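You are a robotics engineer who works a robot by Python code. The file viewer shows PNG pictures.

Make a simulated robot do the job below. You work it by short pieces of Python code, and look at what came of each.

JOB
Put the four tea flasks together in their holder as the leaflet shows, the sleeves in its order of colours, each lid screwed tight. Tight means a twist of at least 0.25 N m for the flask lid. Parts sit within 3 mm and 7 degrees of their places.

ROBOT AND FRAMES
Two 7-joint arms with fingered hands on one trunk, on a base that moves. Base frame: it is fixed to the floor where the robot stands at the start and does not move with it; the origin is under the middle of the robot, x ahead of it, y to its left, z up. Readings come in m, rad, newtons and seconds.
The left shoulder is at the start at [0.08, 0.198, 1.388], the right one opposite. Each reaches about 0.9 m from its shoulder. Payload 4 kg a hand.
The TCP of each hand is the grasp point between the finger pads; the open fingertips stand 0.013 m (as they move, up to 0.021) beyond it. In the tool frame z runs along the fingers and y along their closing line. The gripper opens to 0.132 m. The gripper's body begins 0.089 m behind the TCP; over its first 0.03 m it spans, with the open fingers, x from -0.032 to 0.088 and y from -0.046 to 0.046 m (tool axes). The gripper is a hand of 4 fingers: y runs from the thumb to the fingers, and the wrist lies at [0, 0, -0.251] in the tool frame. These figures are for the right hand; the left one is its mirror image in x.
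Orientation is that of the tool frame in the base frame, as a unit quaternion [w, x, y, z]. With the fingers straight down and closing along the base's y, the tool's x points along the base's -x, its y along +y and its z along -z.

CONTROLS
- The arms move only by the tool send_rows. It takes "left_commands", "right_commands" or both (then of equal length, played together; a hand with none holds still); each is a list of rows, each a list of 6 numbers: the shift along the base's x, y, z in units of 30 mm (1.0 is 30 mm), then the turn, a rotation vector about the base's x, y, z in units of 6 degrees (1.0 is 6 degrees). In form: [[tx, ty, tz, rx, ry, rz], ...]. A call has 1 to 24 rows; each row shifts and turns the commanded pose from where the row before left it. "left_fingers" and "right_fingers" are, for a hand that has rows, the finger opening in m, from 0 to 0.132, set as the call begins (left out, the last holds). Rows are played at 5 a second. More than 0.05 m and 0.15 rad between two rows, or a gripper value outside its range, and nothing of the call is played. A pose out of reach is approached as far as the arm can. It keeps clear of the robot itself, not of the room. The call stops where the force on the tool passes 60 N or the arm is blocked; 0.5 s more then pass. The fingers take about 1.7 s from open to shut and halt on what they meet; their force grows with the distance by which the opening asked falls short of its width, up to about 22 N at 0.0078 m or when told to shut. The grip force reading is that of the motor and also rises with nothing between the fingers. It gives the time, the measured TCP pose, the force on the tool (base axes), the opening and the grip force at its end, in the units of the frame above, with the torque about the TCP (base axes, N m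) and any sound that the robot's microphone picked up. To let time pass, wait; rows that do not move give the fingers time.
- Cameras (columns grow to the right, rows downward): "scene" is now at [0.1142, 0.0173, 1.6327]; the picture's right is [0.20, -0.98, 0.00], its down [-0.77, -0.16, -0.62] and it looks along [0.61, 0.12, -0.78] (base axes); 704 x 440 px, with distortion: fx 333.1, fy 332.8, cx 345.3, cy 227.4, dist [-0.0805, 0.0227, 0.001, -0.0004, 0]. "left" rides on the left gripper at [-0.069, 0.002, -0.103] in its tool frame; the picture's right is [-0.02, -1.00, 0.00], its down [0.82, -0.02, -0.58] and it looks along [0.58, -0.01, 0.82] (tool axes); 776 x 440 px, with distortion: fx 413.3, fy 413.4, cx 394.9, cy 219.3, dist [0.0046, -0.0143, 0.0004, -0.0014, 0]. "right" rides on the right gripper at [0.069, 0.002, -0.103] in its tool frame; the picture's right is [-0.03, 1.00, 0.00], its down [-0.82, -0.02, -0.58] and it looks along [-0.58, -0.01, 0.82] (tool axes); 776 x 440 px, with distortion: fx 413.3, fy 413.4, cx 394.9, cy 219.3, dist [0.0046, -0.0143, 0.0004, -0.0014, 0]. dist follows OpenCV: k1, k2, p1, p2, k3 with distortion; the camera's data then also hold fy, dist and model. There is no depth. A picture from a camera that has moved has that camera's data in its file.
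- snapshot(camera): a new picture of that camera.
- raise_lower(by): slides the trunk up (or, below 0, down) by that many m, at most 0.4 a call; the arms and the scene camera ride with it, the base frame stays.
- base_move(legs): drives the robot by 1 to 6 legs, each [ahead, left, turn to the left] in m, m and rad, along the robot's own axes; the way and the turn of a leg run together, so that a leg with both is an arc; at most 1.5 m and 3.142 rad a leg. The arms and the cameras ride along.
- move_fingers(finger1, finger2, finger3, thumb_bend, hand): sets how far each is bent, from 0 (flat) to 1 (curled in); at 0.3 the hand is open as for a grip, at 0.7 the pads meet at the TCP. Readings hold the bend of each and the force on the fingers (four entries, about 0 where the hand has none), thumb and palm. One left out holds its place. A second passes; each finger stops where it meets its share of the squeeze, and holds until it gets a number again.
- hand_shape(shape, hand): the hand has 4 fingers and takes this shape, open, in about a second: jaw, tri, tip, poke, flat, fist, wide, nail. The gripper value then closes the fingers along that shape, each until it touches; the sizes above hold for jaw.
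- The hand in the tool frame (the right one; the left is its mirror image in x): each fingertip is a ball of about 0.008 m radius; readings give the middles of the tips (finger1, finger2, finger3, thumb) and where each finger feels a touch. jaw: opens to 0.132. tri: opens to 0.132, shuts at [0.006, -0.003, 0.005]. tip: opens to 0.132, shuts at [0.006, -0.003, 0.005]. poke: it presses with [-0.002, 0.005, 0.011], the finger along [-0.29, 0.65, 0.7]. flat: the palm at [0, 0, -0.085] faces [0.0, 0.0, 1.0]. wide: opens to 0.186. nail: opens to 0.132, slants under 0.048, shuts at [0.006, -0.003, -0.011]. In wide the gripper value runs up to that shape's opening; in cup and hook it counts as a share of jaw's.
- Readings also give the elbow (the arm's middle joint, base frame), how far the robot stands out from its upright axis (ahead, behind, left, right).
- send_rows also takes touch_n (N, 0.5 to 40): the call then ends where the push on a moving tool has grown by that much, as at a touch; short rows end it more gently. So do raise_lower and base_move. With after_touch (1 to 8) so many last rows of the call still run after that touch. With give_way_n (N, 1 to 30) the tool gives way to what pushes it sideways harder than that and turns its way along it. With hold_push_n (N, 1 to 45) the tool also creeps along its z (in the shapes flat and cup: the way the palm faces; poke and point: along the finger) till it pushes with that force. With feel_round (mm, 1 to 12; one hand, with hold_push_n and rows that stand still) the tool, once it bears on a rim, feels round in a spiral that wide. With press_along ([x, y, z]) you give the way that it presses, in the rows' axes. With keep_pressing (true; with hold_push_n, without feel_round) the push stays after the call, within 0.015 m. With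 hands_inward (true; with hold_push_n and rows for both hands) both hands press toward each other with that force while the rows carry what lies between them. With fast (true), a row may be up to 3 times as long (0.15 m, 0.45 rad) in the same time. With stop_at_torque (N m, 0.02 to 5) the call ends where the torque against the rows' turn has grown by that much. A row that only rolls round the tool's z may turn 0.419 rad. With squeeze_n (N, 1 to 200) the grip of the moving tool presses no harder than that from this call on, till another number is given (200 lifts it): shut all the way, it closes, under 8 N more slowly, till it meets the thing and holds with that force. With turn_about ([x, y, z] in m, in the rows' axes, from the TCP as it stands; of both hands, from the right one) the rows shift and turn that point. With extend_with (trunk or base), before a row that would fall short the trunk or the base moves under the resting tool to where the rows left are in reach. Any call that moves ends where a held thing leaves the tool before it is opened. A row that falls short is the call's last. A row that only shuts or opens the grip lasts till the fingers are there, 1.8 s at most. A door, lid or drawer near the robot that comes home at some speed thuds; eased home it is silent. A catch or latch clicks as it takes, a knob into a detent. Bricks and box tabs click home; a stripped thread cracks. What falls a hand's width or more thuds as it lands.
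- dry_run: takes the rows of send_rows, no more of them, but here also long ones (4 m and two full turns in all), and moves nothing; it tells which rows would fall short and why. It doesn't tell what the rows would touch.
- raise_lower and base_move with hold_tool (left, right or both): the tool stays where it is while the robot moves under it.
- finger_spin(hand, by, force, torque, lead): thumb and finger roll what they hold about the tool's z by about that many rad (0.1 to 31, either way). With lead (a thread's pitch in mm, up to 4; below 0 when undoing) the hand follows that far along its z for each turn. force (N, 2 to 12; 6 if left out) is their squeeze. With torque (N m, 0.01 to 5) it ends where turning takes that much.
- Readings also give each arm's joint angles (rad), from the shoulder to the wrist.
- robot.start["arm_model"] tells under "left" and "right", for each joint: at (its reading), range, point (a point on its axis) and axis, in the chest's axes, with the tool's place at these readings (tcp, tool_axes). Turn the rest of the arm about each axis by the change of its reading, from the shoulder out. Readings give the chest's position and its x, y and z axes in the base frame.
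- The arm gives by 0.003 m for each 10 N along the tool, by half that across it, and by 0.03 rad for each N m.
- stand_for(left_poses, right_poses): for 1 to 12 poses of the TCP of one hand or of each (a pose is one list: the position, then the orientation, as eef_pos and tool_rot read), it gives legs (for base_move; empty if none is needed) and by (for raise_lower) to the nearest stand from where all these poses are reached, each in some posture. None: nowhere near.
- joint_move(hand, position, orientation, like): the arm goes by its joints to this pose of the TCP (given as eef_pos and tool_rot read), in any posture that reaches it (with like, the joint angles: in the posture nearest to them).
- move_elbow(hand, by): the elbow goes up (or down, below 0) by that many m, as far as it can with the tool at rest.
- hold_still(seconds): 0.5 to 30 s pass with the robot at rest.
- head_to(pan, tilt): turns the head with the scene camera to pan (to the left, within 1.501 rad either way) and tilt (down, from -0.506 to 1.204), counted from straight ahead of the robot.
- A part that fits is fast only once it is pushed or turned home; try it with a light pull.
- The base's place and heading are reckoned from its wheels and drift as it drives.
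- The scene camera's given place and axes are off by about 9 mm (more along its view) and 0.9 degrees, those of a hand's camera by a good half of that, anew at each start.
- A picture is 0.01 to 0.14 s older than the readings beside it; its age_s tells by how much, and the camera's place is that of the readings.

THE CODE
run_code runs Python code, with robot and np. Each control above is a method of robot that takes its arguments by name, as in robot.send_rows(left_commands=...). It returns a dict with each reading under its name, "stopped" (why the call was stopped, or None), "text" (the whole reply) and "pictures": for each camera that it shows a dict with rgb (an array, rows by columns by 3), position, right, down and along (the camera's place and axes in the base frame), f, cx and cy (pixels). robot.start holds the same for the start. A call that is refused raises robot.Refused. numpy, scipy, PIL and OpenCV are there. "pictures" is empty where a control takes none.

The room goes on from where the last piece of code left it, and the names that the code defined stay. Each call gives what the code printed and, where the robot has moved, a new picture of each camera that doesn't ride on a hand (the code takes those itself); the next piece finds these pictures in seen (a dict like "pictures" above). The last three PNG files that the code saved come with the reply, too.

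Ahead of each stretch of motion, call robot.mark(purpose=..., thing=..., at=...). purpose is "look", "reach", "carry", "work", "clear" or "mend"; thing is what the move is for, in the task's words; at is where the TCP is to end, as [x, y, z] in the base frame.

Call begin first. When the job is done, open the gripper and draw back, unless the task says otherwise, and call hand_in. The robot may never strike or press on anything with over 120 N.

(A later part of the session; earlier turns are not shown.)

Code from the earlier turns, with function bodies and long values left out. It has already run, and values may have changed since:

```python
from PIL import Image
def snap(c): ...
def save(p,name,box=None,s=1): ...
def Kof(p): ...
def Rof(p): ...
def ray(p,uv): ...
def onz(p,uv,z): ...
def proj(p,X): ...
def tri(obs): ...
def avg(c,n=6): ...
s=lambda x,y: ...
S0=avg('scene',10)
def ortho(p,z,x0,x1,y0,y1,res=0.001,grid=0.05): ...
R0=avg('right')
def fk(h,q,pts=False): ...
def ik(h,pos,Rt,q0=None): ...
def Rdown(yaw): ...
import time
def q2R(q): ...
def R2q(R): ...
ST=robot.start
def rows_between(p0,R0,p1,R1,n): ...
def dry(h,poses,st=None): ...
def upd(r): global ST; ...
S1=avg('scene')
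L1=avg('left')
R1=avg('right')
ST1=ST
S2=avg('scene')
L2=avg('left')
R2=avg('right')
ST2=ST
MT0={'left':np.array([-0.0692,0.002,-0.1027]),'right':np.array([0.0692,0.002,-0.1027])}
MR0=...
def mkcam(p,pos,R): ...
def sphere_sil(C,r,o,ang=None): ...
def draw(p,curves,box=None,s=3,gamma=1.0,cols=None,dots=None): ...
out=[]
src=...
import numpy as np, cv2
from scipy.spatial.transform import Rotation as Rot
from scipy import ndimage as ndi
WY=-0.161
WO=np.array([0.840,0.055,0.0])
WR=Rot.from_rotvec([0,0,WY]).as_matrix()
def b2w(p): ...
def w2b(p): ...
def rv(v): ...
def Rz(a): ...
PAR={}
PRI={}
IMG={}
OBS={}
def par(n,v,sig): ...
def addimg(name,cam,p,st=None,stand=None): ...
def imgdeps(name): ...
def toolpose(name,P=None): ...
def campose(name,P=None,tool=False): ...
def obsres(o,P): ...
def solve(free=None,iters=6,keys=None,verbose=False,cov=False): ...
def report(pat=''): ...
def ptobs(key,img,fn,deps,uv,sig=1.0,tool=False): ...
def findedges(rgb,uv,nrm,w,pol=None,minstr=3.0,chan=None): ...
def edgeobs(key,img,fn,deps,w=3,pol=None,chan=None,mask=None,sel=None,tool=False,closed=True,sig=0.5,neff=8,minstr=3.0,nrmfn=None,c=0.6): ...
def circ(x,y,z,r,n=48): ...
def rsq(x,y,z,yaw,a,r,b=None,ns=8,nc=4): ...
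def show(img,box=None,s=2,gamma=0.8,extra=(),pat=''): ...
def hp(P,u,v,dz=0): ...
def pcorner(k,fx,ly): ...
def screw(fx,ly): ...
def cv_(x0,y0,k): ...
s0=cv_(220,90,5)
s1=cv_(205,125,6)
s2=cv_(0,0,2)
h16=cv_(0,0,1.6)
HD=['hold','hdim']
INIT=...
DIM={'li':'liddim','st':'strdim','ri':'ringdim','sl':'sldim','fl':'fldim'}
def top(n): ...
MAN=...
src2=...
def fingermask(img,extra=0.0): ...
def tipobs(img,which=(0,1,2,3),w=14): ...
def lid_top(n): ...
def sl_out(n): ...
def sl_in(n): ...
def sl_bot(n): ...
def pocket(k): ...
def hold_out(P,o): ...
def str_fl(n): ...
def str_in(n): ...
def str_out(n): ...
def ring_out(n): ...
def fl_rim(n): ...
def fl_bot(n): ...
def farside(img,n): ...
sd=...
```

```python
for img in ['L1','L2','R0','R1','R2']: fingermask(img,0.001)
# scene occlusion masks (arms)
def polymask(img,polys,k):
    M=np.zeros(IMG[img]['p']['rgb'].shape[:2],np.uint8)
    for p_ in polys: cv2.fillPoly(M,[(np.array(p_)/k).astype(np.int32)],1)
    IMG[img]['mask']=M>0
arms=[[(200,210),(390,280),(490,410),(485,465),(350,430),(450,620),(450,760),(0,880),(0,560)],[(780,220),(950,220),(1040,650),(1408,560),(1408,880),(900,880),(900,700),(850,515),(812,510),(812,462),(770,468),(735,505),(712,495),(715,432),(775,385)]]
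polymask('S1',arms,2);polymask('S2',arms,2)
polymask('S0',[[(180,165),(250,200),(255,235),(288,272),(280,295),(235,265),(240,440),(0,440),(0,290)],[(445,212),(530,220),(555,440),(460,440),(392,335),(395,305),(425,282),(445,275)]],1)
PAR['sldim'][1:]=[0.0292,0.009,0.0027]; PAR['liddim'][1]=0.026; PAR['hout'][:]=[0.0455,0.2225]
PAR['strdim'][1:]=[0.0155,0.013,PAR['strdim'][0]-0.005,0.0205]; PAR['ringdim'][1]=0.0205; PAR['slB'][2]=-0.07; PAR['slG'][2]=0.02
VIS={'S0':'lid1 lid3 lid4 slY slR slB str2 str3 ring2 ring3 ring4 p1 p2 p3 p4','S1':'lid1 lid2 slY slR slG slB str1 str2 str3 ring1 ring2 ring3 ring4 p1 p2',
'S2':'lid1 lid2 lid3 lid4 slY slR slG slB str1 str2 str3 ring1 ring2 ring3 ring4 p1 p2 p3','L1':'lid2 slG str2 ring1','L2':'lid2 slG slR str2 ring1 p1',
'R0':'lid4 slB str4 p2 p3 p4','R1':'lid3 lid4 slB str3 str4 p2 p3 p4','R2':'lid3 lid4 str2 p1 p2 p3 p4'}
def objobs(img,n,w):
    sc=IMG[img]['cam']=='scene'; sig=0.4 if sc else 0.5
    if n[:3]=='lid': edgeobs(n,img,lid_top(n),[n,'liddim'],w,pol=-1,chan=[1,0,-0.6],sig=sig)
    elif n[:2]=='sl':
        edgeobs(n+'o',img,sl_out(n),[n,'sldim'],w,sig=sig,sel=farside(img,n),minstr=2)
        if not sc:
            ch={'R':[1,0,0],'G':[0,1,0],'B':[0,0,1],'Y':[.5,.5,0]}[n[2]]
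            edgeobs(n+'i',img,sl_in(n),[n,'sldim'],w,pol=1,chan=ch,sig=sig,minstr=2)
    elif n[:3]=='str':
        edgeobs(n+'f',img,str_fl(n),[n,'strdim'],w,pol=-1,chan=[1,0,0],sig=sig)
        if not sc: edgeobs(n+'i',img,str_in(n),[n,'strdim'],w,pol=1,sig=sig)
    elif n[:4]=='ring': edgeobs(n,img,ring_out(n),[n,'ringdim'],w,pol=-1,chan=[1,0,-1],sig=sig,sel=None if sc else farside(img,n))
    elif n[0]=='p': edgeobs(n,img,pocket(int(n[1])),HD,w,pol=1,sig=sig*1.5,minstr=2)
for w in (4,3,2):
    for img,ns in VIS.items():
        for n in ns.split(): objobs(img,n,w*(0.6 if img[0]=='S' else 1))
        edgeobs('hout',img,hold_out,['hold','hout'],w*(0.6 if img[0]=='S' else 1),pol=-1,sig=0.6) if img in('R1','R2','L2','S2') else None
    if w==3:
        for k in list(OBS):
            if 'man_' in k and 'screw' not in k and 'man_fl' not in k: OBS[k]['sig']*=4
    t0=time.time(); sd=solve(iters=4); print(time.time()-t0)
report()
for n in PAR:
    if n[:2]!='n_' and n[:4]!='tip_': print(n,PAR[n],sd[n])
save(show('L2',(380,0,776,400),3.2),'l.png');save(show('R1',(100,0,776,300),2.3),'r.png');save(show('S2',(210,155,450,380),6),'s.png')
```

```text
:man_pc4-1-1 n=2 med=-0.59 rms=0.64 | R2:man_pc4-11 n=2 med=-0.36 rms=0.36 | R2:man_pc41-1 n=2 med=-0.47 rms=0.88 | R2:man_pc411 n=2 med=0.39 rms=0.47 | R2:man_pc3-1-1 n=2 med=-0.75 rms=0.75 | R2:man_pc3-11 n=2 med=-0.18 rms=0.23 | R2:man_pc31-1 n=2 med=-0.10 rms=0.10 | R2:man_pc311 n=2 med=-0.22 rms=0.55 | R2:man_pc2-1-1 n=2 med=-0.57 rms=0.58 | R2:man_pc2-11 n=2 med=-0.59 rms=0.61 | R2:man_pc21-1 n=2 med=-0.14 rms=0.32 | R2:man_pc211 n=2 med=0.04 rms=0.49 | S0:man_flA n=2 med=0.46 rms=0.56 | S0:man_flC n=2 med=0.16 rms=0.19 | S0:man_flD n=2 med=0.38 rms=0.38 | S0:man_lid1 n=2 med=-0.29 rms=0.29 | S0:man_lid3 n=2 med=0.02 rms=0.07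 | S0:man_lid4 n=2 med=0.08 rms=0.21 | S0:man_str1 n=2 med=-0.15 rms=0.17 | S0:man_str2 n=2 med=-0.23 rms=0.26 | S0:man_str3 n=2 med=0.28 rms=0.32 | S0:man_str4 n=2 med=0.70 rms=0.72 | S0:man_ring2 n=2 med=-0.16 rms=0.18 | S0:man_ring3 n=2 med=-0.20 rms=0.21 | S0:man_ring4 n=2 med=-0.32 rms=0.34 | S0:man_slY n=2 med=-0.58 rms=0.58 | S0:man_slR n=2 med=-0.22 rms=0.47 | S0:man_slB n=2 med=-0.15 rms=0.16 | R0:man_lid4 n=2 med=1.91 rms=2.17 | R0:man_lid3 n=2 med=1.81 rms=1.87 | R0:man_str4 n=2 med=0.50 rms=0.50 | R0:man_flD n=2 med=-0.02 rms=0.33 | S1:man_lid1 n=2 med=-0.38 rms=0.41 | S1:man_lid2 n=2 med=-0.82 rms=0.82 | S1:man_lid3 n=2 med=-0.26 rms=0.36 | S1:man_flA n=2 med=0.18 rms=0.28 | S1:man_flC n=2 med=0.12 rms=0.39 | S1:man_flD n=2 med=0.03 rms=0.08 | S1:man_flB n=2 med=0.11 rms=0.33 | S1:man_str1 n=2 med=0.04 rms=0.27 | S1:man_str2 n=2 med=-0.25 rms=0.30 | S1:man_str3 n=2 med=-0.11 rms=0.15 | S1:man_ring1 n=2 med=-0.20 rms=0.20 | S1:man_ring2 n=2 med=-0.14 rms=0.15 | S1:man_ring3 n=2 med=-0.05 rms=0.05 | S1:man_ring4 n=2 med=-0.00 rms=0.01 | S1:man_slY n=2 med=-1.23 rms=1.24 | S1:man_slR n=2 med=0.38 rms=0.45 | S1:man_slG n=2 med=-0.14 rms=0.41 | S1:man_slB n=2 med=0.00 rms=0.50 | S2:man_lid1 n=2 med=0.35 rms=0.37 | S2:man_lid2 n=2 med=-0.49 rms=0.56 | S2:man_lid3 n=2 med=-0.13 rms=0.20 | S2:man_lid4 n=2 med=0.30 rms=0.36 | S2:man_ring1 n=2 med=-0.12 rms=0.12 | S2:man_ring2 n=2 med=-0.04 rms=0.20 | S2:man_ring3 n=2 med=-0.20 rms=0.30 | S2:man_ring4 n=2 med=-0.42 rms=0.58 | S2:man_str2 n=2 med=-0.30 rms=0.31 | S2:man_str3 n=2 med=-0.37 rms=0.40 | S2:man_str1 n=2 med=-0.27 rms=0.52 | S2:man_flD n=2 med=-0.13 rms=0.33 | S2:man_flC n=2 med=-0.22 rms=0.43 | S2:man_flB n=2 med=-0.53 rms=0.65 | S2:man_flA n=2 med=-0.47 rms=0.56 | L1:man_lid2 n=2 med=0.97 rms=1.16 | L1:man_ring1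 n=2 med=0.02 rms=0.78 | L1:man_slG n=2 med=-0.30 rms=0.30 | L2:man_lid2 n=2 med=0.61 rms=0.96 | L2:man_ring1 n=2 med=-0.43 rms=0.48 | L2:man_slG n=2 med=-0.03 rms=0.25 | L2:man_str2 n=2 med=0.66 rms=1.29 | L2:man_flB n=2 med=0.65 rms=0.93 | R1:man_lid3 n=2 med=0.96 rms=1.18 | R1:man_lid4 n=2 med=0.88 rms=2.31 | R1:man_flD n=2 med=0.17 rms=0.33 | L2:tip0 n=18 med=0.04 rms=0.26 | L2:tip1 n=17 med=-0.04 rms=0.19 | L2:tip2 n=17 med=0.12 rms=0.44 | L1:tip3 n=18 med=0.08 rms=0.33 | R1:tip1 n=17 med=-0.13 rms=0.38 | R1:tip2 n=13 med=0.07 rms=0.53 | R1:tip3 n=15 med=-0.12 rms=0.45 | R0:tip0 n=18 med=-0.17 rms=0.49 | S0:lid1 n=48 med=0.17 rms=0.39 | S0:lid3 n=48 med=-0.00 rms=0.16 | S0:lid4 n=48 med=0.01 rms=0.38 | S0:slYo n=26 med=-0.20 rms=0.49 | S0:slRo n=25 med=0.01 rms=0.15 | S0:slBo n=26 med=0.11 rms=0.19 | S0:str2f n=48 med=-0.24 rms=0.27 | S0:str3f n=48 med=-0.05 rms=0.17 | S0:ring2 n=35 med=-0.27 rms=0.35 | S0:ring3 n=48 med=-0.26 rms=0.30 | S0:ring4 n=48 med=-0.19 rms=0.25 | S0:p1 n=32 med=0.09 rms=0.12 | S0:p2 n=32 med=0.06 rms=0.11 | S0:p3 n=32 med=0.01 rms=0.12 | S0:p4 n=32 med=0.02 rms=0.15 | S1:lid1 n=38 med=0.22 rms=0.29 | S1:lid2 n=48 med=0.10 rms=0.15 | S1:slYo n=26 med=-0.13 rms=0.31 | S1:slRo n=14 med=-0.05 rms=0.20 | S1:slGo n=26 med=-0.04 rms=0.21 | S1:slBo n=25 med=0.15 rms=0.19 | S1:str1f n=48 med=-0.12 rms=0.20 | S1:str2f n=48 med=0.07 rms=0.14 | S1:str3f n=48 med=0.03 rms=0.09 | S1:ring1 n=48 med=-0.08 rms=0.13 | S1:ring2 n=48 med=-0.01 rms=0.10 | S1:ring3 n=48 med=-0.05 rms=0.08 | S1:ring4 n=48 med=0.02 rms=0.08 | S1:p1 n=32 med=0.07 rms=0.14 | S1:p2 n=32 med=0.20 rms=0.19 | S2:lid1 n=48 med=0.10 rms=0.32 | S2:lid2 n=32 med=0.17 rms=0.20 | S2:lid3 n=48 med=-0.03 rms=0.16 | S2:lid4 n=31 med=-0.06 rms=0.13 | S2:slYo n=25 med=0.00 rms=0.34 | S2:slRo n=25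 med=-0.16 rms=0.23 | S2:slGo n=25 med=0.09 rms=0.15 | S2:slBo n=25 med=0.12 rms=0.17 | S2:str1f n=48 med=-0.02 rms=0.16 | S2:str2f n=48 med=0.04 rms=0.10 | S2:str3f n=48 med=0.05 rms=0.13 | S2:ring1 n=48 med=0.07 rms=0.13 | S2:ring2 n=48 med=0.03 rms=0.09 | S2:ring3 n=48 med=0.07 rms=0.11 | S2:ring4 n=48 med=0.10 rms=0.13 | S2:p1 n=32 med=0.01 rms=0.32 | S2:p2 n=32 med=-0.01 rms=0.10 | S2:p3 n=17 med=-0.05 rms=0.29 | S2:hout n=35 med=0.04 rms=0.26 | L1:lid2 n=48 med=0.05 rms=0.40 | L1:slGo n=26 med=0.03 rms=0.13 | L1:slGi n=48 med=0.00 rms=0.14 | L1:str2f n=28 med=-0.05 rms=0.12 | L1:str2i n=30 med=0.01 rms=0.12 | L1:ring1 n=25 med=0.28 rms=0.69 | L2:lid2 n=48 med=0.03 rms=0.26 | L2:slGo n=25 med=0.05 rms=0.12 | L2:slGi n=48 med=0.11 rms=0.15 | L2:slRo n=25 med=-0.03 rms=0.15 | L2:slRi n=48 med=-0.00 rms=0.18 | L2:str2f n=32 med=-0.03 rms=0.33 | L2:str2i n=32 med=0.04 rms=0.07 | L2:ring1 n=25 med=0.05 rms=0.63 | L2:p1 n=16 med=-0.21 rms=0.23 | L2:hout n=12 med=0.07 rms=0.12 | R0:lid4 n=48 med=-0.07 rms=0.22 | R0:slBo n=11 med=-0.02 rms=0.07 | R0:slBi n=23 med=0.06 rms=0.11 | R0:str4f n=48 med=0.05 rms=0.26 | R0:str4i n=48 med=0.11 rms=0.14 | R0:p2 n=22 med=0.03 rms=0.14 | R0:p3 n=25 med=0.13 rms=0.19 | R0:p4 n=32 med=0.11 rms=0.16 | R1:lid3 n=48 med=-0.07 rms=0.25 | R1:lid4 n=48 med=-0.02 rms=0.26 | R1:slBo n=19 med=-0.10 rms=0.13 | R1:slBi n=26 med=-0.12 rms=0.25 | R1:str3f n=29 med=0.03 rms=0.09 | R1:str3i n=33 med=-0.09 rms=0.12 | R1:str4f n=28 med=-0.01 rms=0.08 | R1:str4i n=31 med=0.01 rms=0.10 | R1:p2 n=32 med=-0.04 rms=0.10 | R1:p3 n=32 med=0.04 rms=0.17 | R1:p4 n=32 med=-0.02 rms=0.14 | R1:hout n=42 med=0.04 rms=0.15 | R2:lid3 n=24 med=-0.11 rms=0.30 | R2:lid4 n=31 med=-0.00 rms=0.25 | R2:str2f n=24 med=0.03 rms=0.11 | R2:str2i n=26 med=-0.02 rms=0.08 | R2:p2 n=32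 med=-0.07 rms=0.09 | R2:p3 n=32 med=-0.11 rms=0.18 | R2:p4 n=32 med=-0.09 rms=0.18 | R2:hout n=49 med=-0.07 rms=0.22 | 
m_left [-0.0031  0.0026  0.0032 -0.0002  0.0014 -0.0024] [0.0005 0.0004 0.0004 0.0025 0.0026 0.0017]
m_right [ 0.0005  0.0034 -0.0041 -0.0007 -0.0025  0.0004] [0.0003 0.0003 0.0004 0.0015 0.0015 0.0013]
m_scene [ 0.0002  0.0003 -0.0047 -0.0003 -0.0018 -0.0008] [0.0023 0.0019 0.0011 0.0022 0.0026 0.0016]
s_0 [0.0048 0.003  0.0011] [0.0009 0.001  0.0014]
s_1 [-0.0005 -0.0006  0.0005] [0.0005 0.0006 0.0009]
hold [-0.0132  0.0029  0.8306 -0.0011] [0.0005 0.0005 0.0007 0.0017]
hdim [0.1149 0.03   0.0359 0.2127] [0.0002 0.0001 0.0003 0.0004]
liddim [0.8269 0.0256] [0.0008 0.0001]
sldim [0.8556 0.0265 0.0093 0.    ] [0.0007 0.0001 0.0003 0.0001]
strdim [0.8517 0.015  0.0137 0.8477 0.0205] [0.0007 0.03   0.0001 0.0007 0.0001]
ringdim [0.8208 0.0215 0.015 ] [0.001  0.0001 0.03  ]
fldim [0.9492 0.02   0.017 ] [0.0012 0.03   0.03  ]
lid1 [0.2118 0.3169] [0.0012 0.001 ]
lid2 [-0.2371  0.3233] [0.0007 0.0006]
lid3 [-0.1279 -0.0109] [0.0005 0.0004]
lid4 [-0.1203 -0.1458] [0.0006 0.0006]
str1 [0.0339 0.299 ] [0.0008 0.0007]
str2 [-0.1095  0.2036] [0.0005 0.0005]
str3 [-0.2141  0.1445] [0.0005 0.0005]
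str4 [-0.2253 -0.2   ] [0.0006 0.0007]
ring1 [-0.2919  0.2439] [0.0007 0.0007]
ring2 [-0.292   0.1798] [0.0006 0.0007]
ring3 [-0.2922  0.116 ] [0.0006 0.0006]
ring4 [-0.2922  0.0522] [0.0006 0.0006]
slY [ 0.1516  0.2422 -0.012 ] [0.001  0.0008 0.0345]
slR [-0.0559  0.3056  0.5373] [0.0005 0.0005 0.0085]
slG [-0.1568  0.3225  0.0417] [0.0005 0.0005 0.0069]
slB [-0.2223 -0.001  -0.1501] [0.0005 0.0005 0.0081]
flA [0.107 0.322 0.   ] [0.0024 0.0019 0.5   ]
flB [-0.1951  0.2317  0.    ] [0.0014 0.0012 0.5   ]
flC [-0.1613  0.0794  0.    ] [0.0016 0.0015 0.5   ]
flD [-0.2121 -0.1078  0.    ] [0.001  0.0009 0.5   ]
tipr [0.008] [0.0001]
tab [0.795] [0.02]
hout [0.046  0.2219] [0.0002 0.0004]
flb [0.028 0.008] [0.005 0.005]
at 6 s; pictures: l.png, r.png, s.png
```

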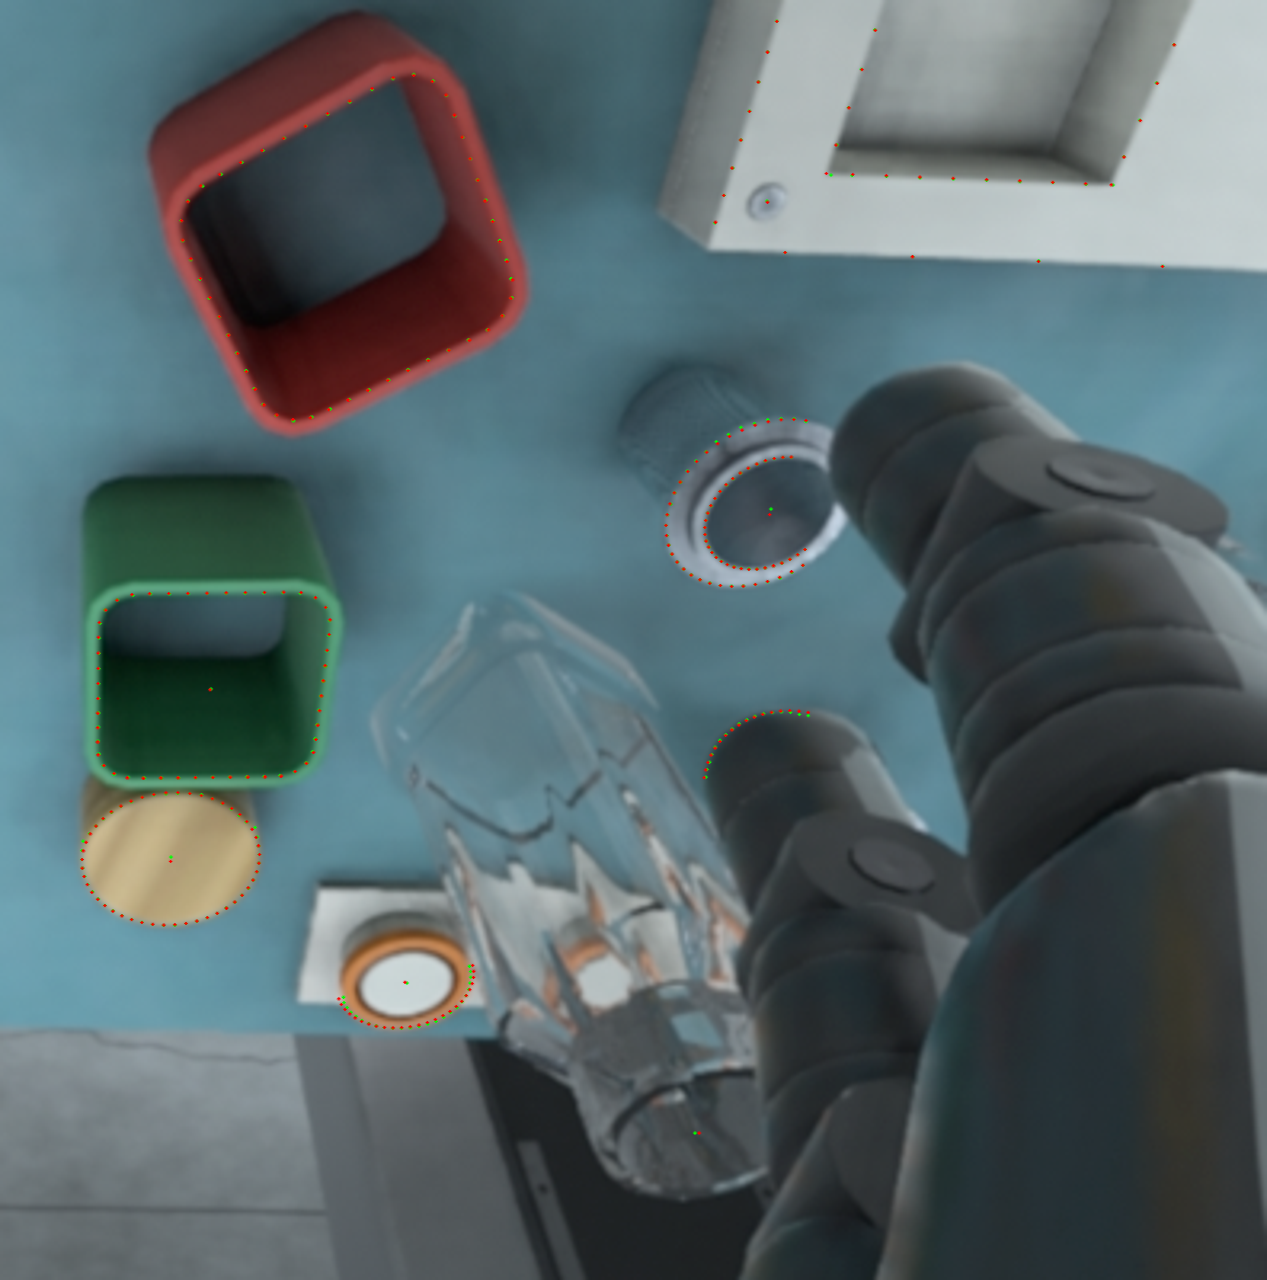

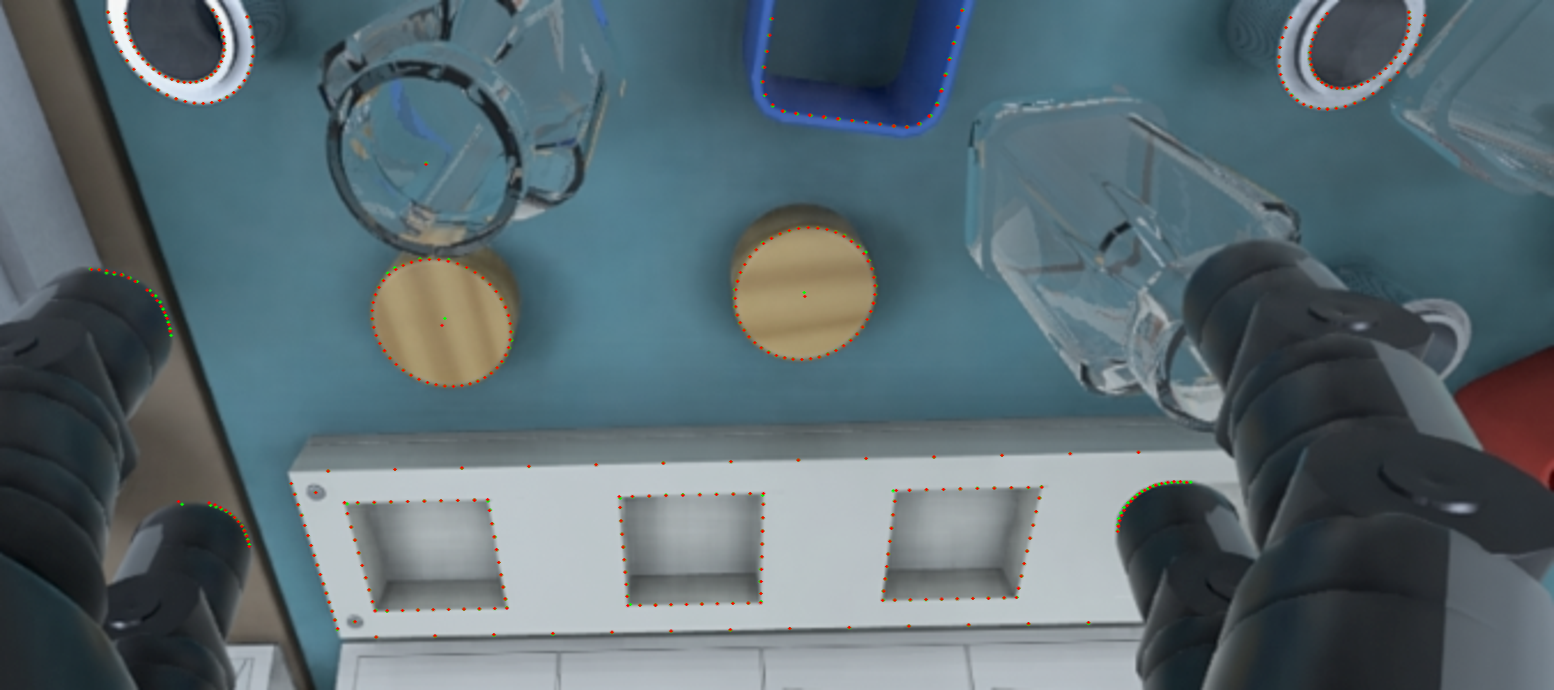

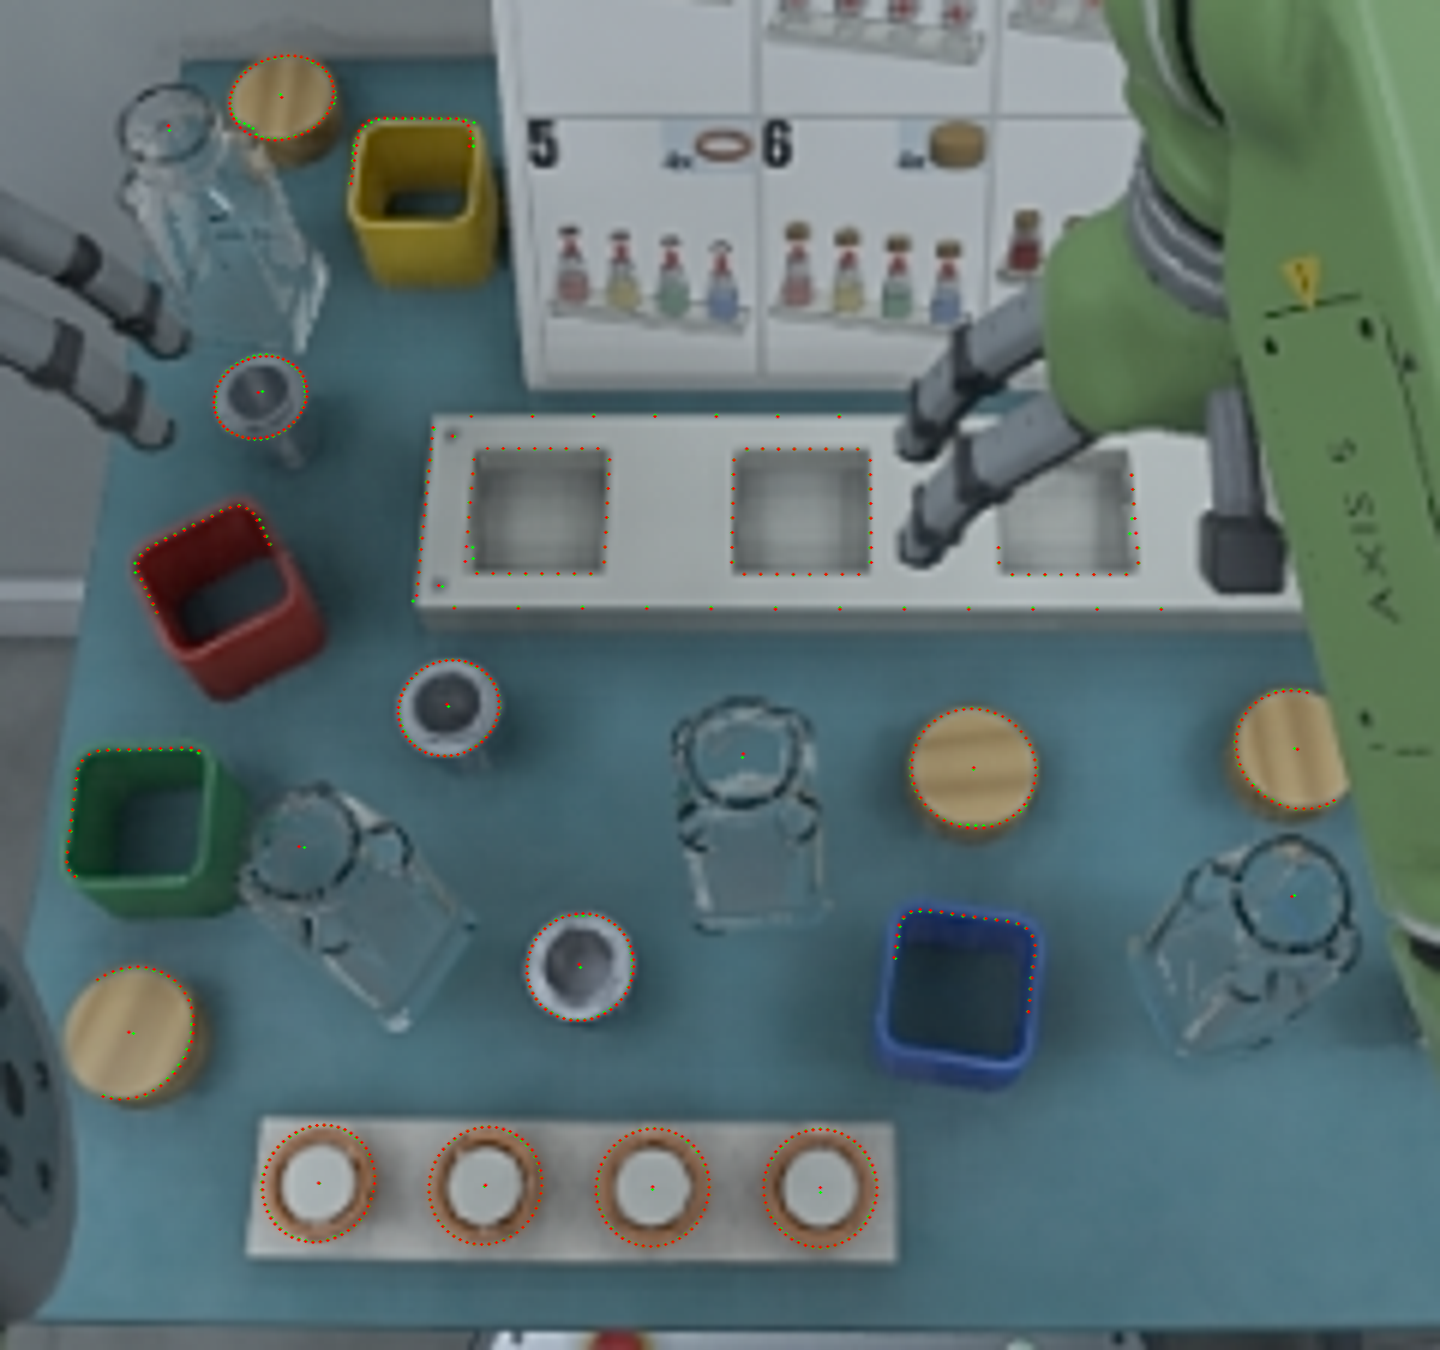

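```python
SLCH={'R':[1,-.3,-.7],'G':[-.2,1,-.8],'B':[0,-1,1],'Y':[.6,.4,-1]}
_old=objobs
def objobs(img,n,w):
    sc=IMG[img]['cam']=='scene'; sig=0.4 if sc else 0.5
    if n[:2]=='sl':
        if not sc: edgeobs(n+'o',img,sl_out(n),[n,'sldim'],w,pol=-1,chan=SLCH[n[2]],sig=sig*1.5,sel=farside(img,n),minstr=2)
        else: OBS.pop(img+':'+n+'o',None)
        ch={'R':[1,0,0],'G':[0,1,0],'B':[0,0,1],'Y':[.5,.5,0]}[n[2]]
        edgeobs(n+'i',img,sl_in(n),[n,'sldim'],w,pol=1,chan=ch,sig=sig,minstr=2)
    else: _old(img,n,w)
PAR['sldim'][1:]=[0.0295,0.012,0.003]; PAR['tab'][0]=0.80
def nearside(img,n,th=-0.5):
    o=campose(img)['position']; c=PAR[n][:2]; v=(c-o[:2])/np.linalg.norm(c-o[:2])
    return lambda X,uv,nn:((X[:,:2]-c)@v)/np.linalg.norm(X[:,:2]-c,axis=1)<th
for w in (3,2):
    for img,ns in VIS.items():
        for n in ns.split():
            if n[:2]=='sl': objobs(img,n,w*(0.6 if img[0]=='S' else 1))
    for img,n in [('L2','slG'),('L2','slR'),('L1','slG'),('R0','slB'),('S0','slB'),('S0','slY'),('S2','slY'),('S1','slY'),('S0','slR')]:
        edgeobs(n+'b',img,sl_bot(n),[n,'sldim','tab'],w*(0.7 if img[0]=='S' else 1.3),pol=-1,chan=SLCH[n[2]],sel=nearside(img,n,-0.7),minstr=1.5,sig=0.7)
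    sd=solve(iters=4)
report(':sl')
for n in ['sldim','tab','slY','slR','slG','slB','hold']: print(n,PAR[n],sd[n])
def patch(img,c,z,half=0.05,res=0.00028,gamma=1.0,curves=(),stretch=True):
    p=campose(img); im=ortho(p,z,c[0]-half,c[0]+half,c[1]-half,c[1]+half,res,0).astype(float)
    if stretch:
        lo,hi=np.percentile(im,[2,98],axis=(0,1)); im=np.clip((im-lo)/(hi-lo+1e-6)*235+10,0,255)
    im=np.ascontiguousarray(im.astype(np.uint8))
    for cu in curves:
        for X in cu: cv2.circle(im,(int(round((c[1]+half-X[1])/res)),int(round((c[0]+half-X[0])/res))),1,(255,0,0),-1)
    cv2.putText(im,img,(4,14),0,0.5,(255,255,0),1)
    return im
def grid(ims,nc):
    h=max(i.shape[0] for i in ims);w=max(i.shape[1] for i in ims); nr=-(-len(ims)//nc)
    G=np.zeros((nr*h,nc*w,3),np.uint8)
    for k,i in enumerate(ims): G[k//nc*h:k//nc*h+i.shape[0],k%nc*w:k%nc*w+i.shape[1]]=i
    return G
PAR['flA'][2]=-0.2;PAR['flB'][2]=0.7;PAR['flC'][2]=0.05;PAR['flD'][2]=0.3
FV={'flA':['S0','S1','S2','S2'],'flB':['S1','S2','L1','L2'],'flC':['S0','S2','L1','R1'],'flD':['S0','S1','S2','R0']}
save(grid([patch(i,PAR[n],PAR['tab'][0],curves=[fl_bot(n)(PAR,None)]) for n in FV for i in FV[n]],4),'o.png')
```

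```text
L1:slGo n=26 med=0.01 rms=0.22 | L1:slGi n=48 med=-0.24 rms=0.28 | L2:slGo n=25 med=-0.08 rms=0.20 | L2:slGi n=48 med=-0.06 rms=0.20 | L2:slRo n=26 med=-0.05 rms=0.25 | L2:slRi n=48 med=-0.28 rms=0.32 | R0:slBo n=11 med=-0.25 rms=0.26 | R0:slBi n=23 med=0.06 rms=0.18 | R1:slBo n=19 med=0.07 rms=0.18 | R1:slBi n=26 med=-0.46 rms=0.41 | S0:slYi n=48 med=0.44 rms=0.61 | S0:slRi n=48 med=0.29 rms=0.33 | S0:slBi n=48 med=0.22 rms=0.29 | S1:slYi n=48 med=0.44 rms=0.48 | S1:slRi n=33 med=0.21 rms=0.31 | S1:slGi n=48 med=0.03 rms=0.16 | S1:slBi n=48 med=0.25 rms=0.26 | S2:slYi n=48 med=0.21 rms=0.28 | S2:slRi n=48 med=0.20 rms=0.22 | S2:slGi n=48 med=0.11 rms=0.19 | S2:slBi n=48 med=0.20 rms=0.22 | L2:slGb n=13 med=0.04 rms=0.24 | L2:slRb n=12 med=0.03 rms=0.23 | L1:slGb n=12 med=0.19 rms=0.47 | R0:slBb n=11 med=-0.25 rms=0.27 | S0:slBb n=12 med=0.07 rms=0.19 | S0:slYb n=13 med=-0.01 rms=0.29 | S2:slYb n=12 med=0.14 rms=0.16 | S1:slYb n=12 med=0.02 rms=0.15 | S0:slRb n=12 med=-0.04 rms=0.38 | 
sldim [0.8561 0.0294 0.0123 0.0031] [0.0007 0.0001 0.0004 0.0001]
tab [0.8023] [0.0008]
slY [ 0.1481  0.2392 -0.0067] [0.0009 0.0008 0.03  ]
slR [-0.0555  0.3058  0.5369] [0.0005 0.0005 0.0087]
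slG [-0.1563  0.3228  0.0403] [0.0005 0.0005 0.0073]
slB [-0.2221 -0.0011 -0.1494] [0.0005 0.0005 0.0093]
hold [-0.0129  0.003   0.8307 -0.002 ] [0.0005 0.0005 0.0007 0.0017]
at 6 s; pictures: o.png
```

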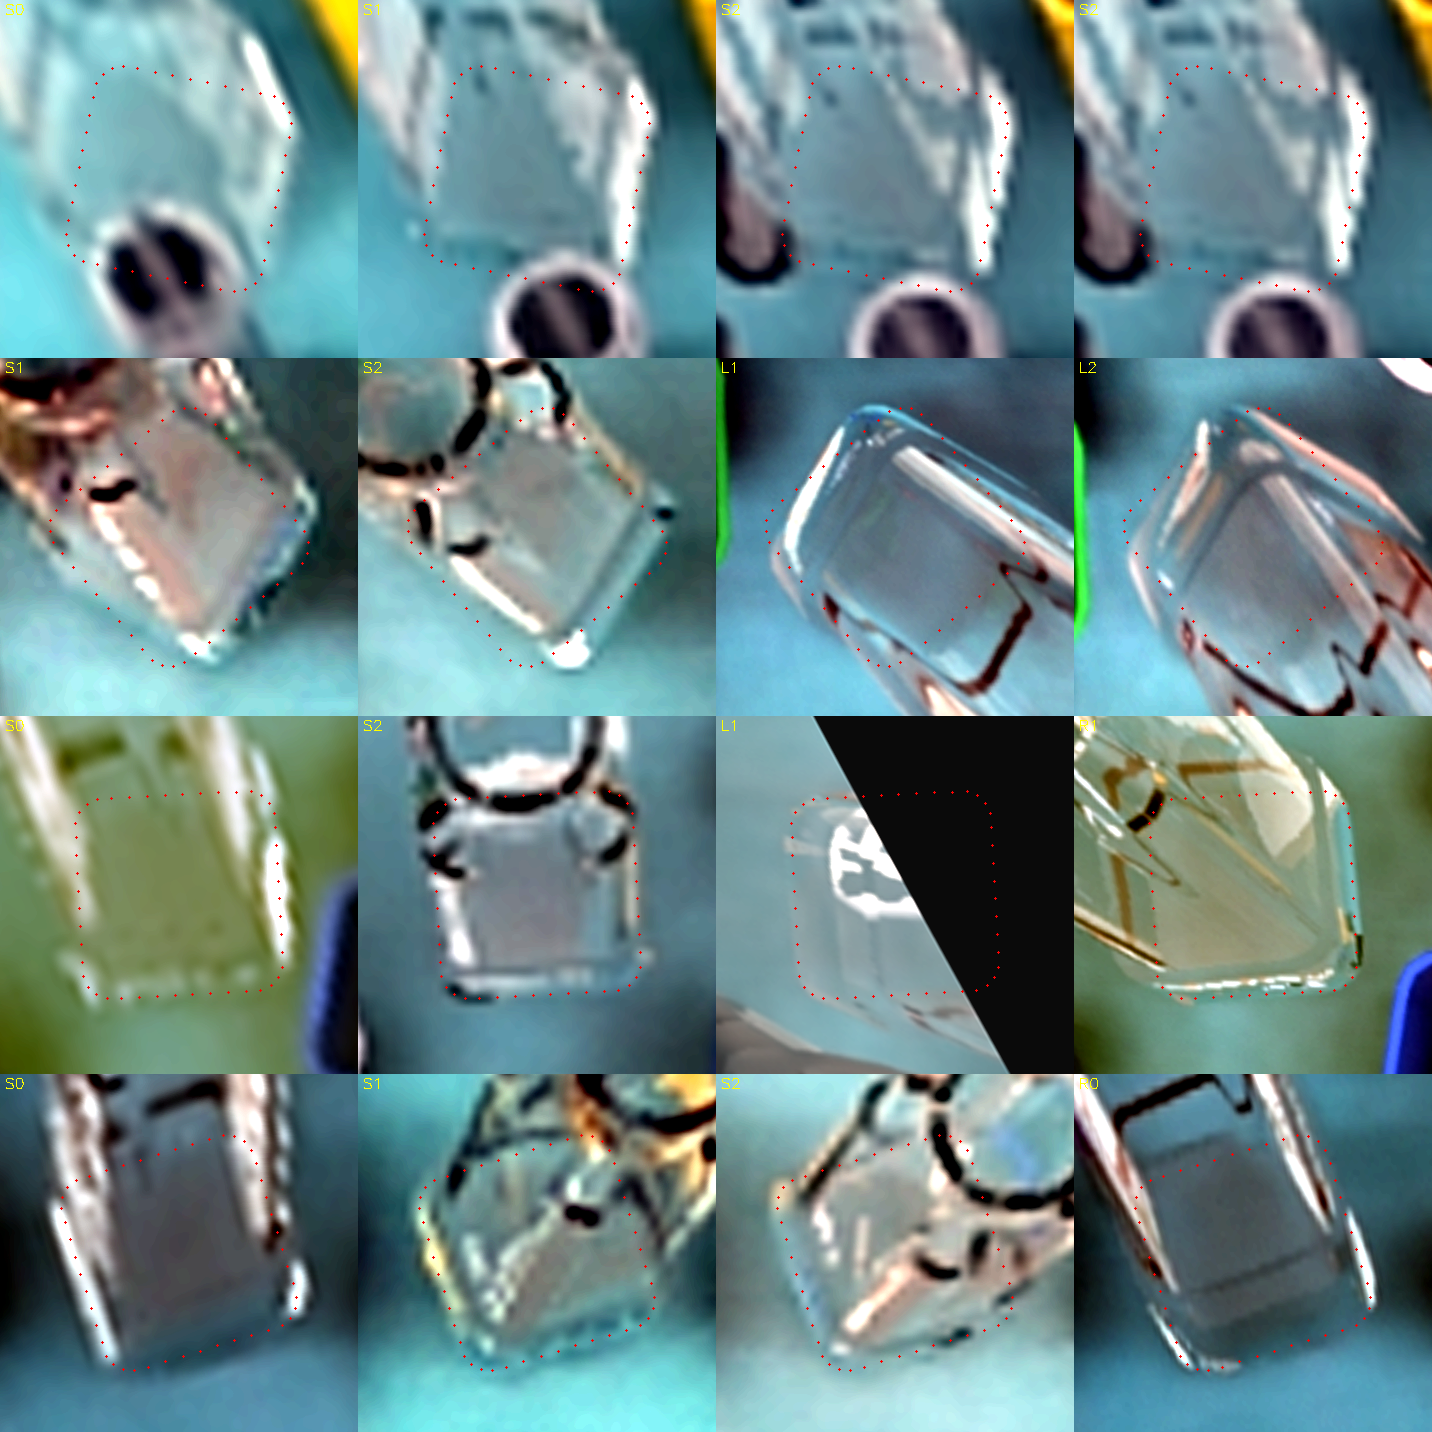

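```python
PAR['flA'][2]=-0.22;PAR['flB'][2]=0.95;PAR['flC'][2]=0.04;PAR['flD'][2]=0.31
s2c=cv_(210,155,6)
print('TL',tri([(campose('S0'),s0(645,55)),(campose('S1'),s2(583,167)),(campose('S2'),s2(577,220))]))
print('TR',tri([(campose('S0'),s0(1310,193)),(campose('S1'),s2(921,169)),(campose('S2'),s2(938,222))]))
print('BL',onz(campose('S2'),s2c(530,391),0.803),onz(campose('S1'),s1(572,403),0.803))
src3=r'''
def Rhand(h,phi): return Rdown(phi+(np.pi if h=='left' else 0))
def meas(h,st=None):
    st=st or ST; return b2w(st[h+'_eef_pos']),WR.T@q2R(st[h+'_tool_rot'])
def phiof(h,R,near):
    a=np.arctan2(R[1,0],R[0,0])-(np.pi if h=='left' else 0); return near+(a-near+np.pi)%(2*np.pi)-np.pi
CMD={}
def sync(h):
    p,R=meas(h); CMD[h]=dict(p=p,R=R,phi=phiof(h,R,CMD[h]['phi'] if h in CMD else (0 if h=='left' else np.pi)))
def mkpath(h,wps,v=0.04,w=0.14,blend=0.03,acc=0.016,vend=None,n=None,start=None):
    """wps: (x,y,z,phi); returns sampled (x,y,z,phi), eased, corners rounded"""
    c=CMD[h]; P=np.array([np.r_[c['p'],c['phi']] if start is None else start]+[list(x) for x in wps],float)
    bl=np.ones(len(P))*blend if np.isscalar(blend) else np.r_[0,blend,0]
    D=[P[0]]
    for i in range(1,len(P)-1):
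        l0=np.linalg.norm((P[i]-P[i-1])[:3]);l1=np.linalg.norm((P[i+1]-P[i])[:3])
        f0=min(bl[i]/max(l0,1e-9),0.5 if i>1 else 0.95);f1=min(bl[i]/max(l1,1e-9),0.5 if i<len(P)-2 else 0.95)
        a=P[i]+(P[i-1]-P[i])*f0;b=P[i]+(P[i+1]-P[i])*f1
        D+=list(np.linspace(D[-1],a,30)[1:]); t=np.linspace(0,1,30)[1:,None]; D+=list((1-t)**2*a+2*t*(1-t)*P[i]+t*t*b)
    D+=list(np.linspace(D[-1],P[-1],40)[1:]); D=np.array(D); d=np.diff(D,axis=0)
    ds=np.maximum(np.linalg.norm(d[:,:3],axis=1),np.abs(d[:,3])*v/w)+1e-9; s=np.r_[0,np.cumsum(ds)]
    g=np.linspace(0,s[-1],400); gm=(g[1:]+g[:-1])/2
    vv=np.minimum(v,np.minimum(np.sqrt(2*acc*gm+0.006**2),np.sqrt(2*acc*0.6*(s[-1]-gm)+(vend or 0.003)**2)))
    T=np.r_[0,np.cumsum(np.diff(g)/vv)]; N=max(int(np.ceil(T[-1])),1,n or 0)
    sk=np.interp(np.linspace(0,T[-1],N+1)[1:],T,g)
    return np.array([np.interp(sk,s,D[:,j]) for j in range(4)]).T
def torows(h,path,tilt=None):
    c=CMD[h]; p=c['p'];R=c['R'];rows=[]
    E0=Rot.from_matrix(R@Rhand(h,c['phi']).T).as_rotvec(); E1=np.zeros(3) if tilt is None else np.array(tilt,float)
    for k,x in enumerate(path):
        f=min(1,(k+1)/min(len(path),4)) if np.linalg.norm(E1-E0)<0.04 else (k+1)/len(path)
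        R1=rv(E0+(E1-E0)*f)@Rhand(h,x[3])
        rows.append([float(a) for a in np.r_[WR@(x[:3]-p)/0.03,np.degrees(WR@Rot.from_matrix(R1@R.T).as_rotvec())/6]]); p=x[:3];R=R1
    return rows,dict(p=np.array(p),R=R,phi=path[-1][3])
def brief(h,r=None):
    r=r or ST; p,R=meas(h,r); c=CMD[h]
    print('%s t=%.1f stop=%s pos'%(h,r['t'],r['stopped']),p,'phi %.3f'%phiof(h,R,c['phi']),'err mm',np.round((p-c['p'])*1e3,1),'rot',np.round(Rot.from_matrix(R@c['R'].T).as_rotvec(),3),
      'F',np.round(WR.T@np.array(r[h+'_contact_force']),1),'T',np.round(WR.T@np.array(r[h+'_wrist_torque']),2),'gap',r[h+'_finger_gap'],'grip',r[h+'_grip_force'],'ff',r[h+'_finger forces'],'q',r[h+'_joint angles'],'chestz',r['chest position'][2])
    for l in r['text'].split('\n'):
        k=l.split(':')[0]
        if k not in KNOWN: print('   >>',l)
KNOWN=set(l.split(':')[0] for l in ST2['text'].split('\n'))
def run(paths,fingers=None,tilt=None,hold=0,dryonly=False,quiet=False,**kw):
    """paths: {hand: sampled path}"""
    fingers=fingers or {}; N=max(len(p) for p in paths.values())+hold; R_={};E={}
    for h,p in paths.items():
        R_[h],E[h]=torows(h,p,(tilt or {}).get(h)); R_[h]+=[[0.]*6]*(N-len(R_[h]))
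    if dryonly:
        k=-(-N//24); a={}
        for h in R_:
            a[h+'_commands']=[list(np.sum(R_[h][i:i+k],0)) for i in range(0,N,k)]
        t=robot.dry_run(**a)['text']; print(N,'rows:',[l for l in t.split('\n') if 'fingertips' not in l]); return
    nch=-(-N//24); cuts=np.linspace(0,N,nch+1).round().astype(int)
    for i in range(nch):
        a={h+'_commands':R_[h][cuts[i]:cuts[i+1]] for h in R_}
        for h,g in fingers.items():
            if i==0: a[h+'_fingers']=float(g)
        r=upd(robot.send_rows(**a,**kw))
        if r['stopped']: break
    for h in R_:
        CMD[h]=E[h]
        if not quiet or r['stopped']: brief(h)
        if r['stopped']: sync(h)
    return r
def go(h,wps,f=None,tilt=None,v=0.04,w=0.14,blend=0.03,acc=0.016,n=None,vend=None,**kw):
    return run({h:mkpath(h,wps,v,w,blend,acc,vend,n)},{h:f} if f is not None else None,{h:tilt},**kw)
def here(h): return np.r_[CMD[h]['p'],CMD[h]['phi']]
def curtilt(h): c=CMD[h]; return Rot.from_matrix(c['R']@Rhand(h,c['phi']).T).as_rotvec()
def grip(h,f,n=1,**kw):
    r=upd(robot.send_rows(**{h+'_commands':[[0.]*6]*n,h+'_fingers':float(f)},**kw)); brief(h); return r
def mark(purpose,thing,p): robot.mark(purpose=purpose,thing=thing,at=[float(round(x,4)) for x in w2b(np.array(p[:3],float))])
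def shot(name,cam,n=4):
    p=avg(cam,n); addimg(name,cam,p,ST if cam!='scene' else None,STAND)
    if cam!='scene': fingermask(name,0.001)
    return name
STAND=None
def pk(k): return hp(PAR,0,(2.5-k)*PAR['hdim'][0])
'''
open('mv.py','w').write(src3); exec(src3)
sync('left');sync('right');print(CMD)
C=PAR['flC'];D=PAR['flD'];pi=np.pi
go('right',[(*C[:2],0.99,pi+C[2]),(*C[:2],0.9,pi+C[2]),(*C[:2],0.98,pi+C[2]),(*pk(3)[:2],0.98,pi),(*pk(3)[:2],0.905,pi),(*pk(3)[:2],1.0,pi),(*D[:2],0.99,pi+D[2]),(*D[:2],0.9,pi+D[2])],dryonly=True)
```

```text
TL (array([0.208 , 0.1864, 1.0664]), [array([ 0.3, -0.1]), array([-0.2, -0.1]), array([-0.1,  0.3])])
TR (array([ 0.2046, -0.2313,  1.069 ]), [array([-0. ,  0.1]), array([ 0.2, -0.5]), array([-0.2,  0.4])])
BL [0.0613 0.1871 0.803 ] [0.061  0.1866 0.803 ]
{'left': {'p': array([-0.045 ,  0.36  ,  1.0107]), 'R': array([[-1.    ,  0.0011, -0.0022],
       [ 0.0011,  1.    ,  0.0018],
       [ 0.0022,  0.0018, -1.    ]]), 'phi': np.float64(-0.0011293970490298122)}, 'right': {'p': array([-0.1032, -0.0546,  1.0469]), 'R': array([[-1.    ,  0.0011, -0.002 ],
       [ 0.0011,  1.    , -0.0002],
       [ 0.002 , -0.0002, -1.    ]]), 'phi': np.float64(3.1404611225633943)}}
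25 rows: ['every row is in reach']
at 6 s; pictures: scene
```

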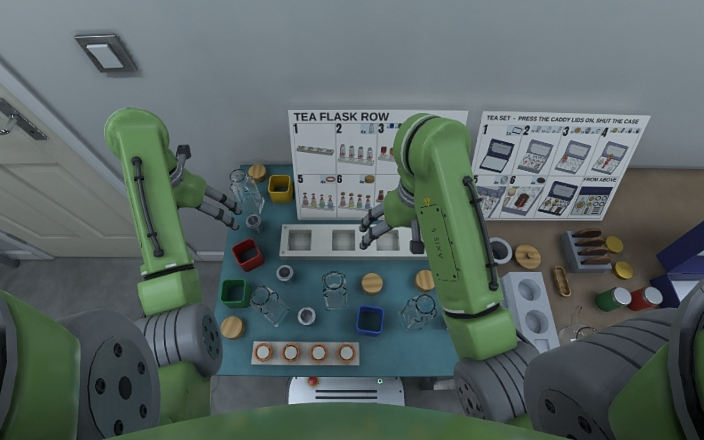

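```python
mark('reach','tea flask',[*C[:2],0.985])
go('right',[(C[0]+0.003,C[1]-0.01,1.025,pi+C[2]),(*C[:2],0.985,pi+C[2])],f=0.078,v=0.035)
print(ST['right_fingertips'])
shot('R3','right'); shot('S3','scene')
def flask_model(x,y,z0,yaw):
    return [rsq(x,y,z0,yaw,0.0285,0.009),rsq(x,y,z0+0.016,yaw,0.0285,0.009),rsq(x,y,z0+0.115,yaw,0.025,0.01),circ(x,y,z0+0.147,0.02)]
save(show('R3',None,2,0.7,flask_model(*C[:2],PAR['tab'][0],C[2])+[pocket(k)(PAR,None) for k in (1,2,3,4)]+[lid_top('lid3')(PAR,None)]),'r.png')
```

```text
right t=8.4 stop=None pos [-0.1651  0.0779  0.9847] phi 3.179 err mm [-3.8 -1.3 -0.3] rot [ 0.002 -0.002 -0.003] F [-0.4 -0.1  0.2] T [ 0.    0.   -0.01] gap 0.078 grip 0.1 ff [0.1, 0.0, 0.1, 0.0, 0.0, 0.1] q [-0.759, -0.668, 1.326, 1.328, 2.065, 2.616, 1.215] chestz 1.3905
   >> right joints allow a turn about the tool's z of: [1.92, -4.363]
[[0.0178, 0.047, 0.0054], [-0.0181, 0.0468, 0.0048], [-0.0173, -0.0471, 0.0054], [0.018, -0.0476, 0.0058]]
at 8 s; pictures: scene, r.png
```

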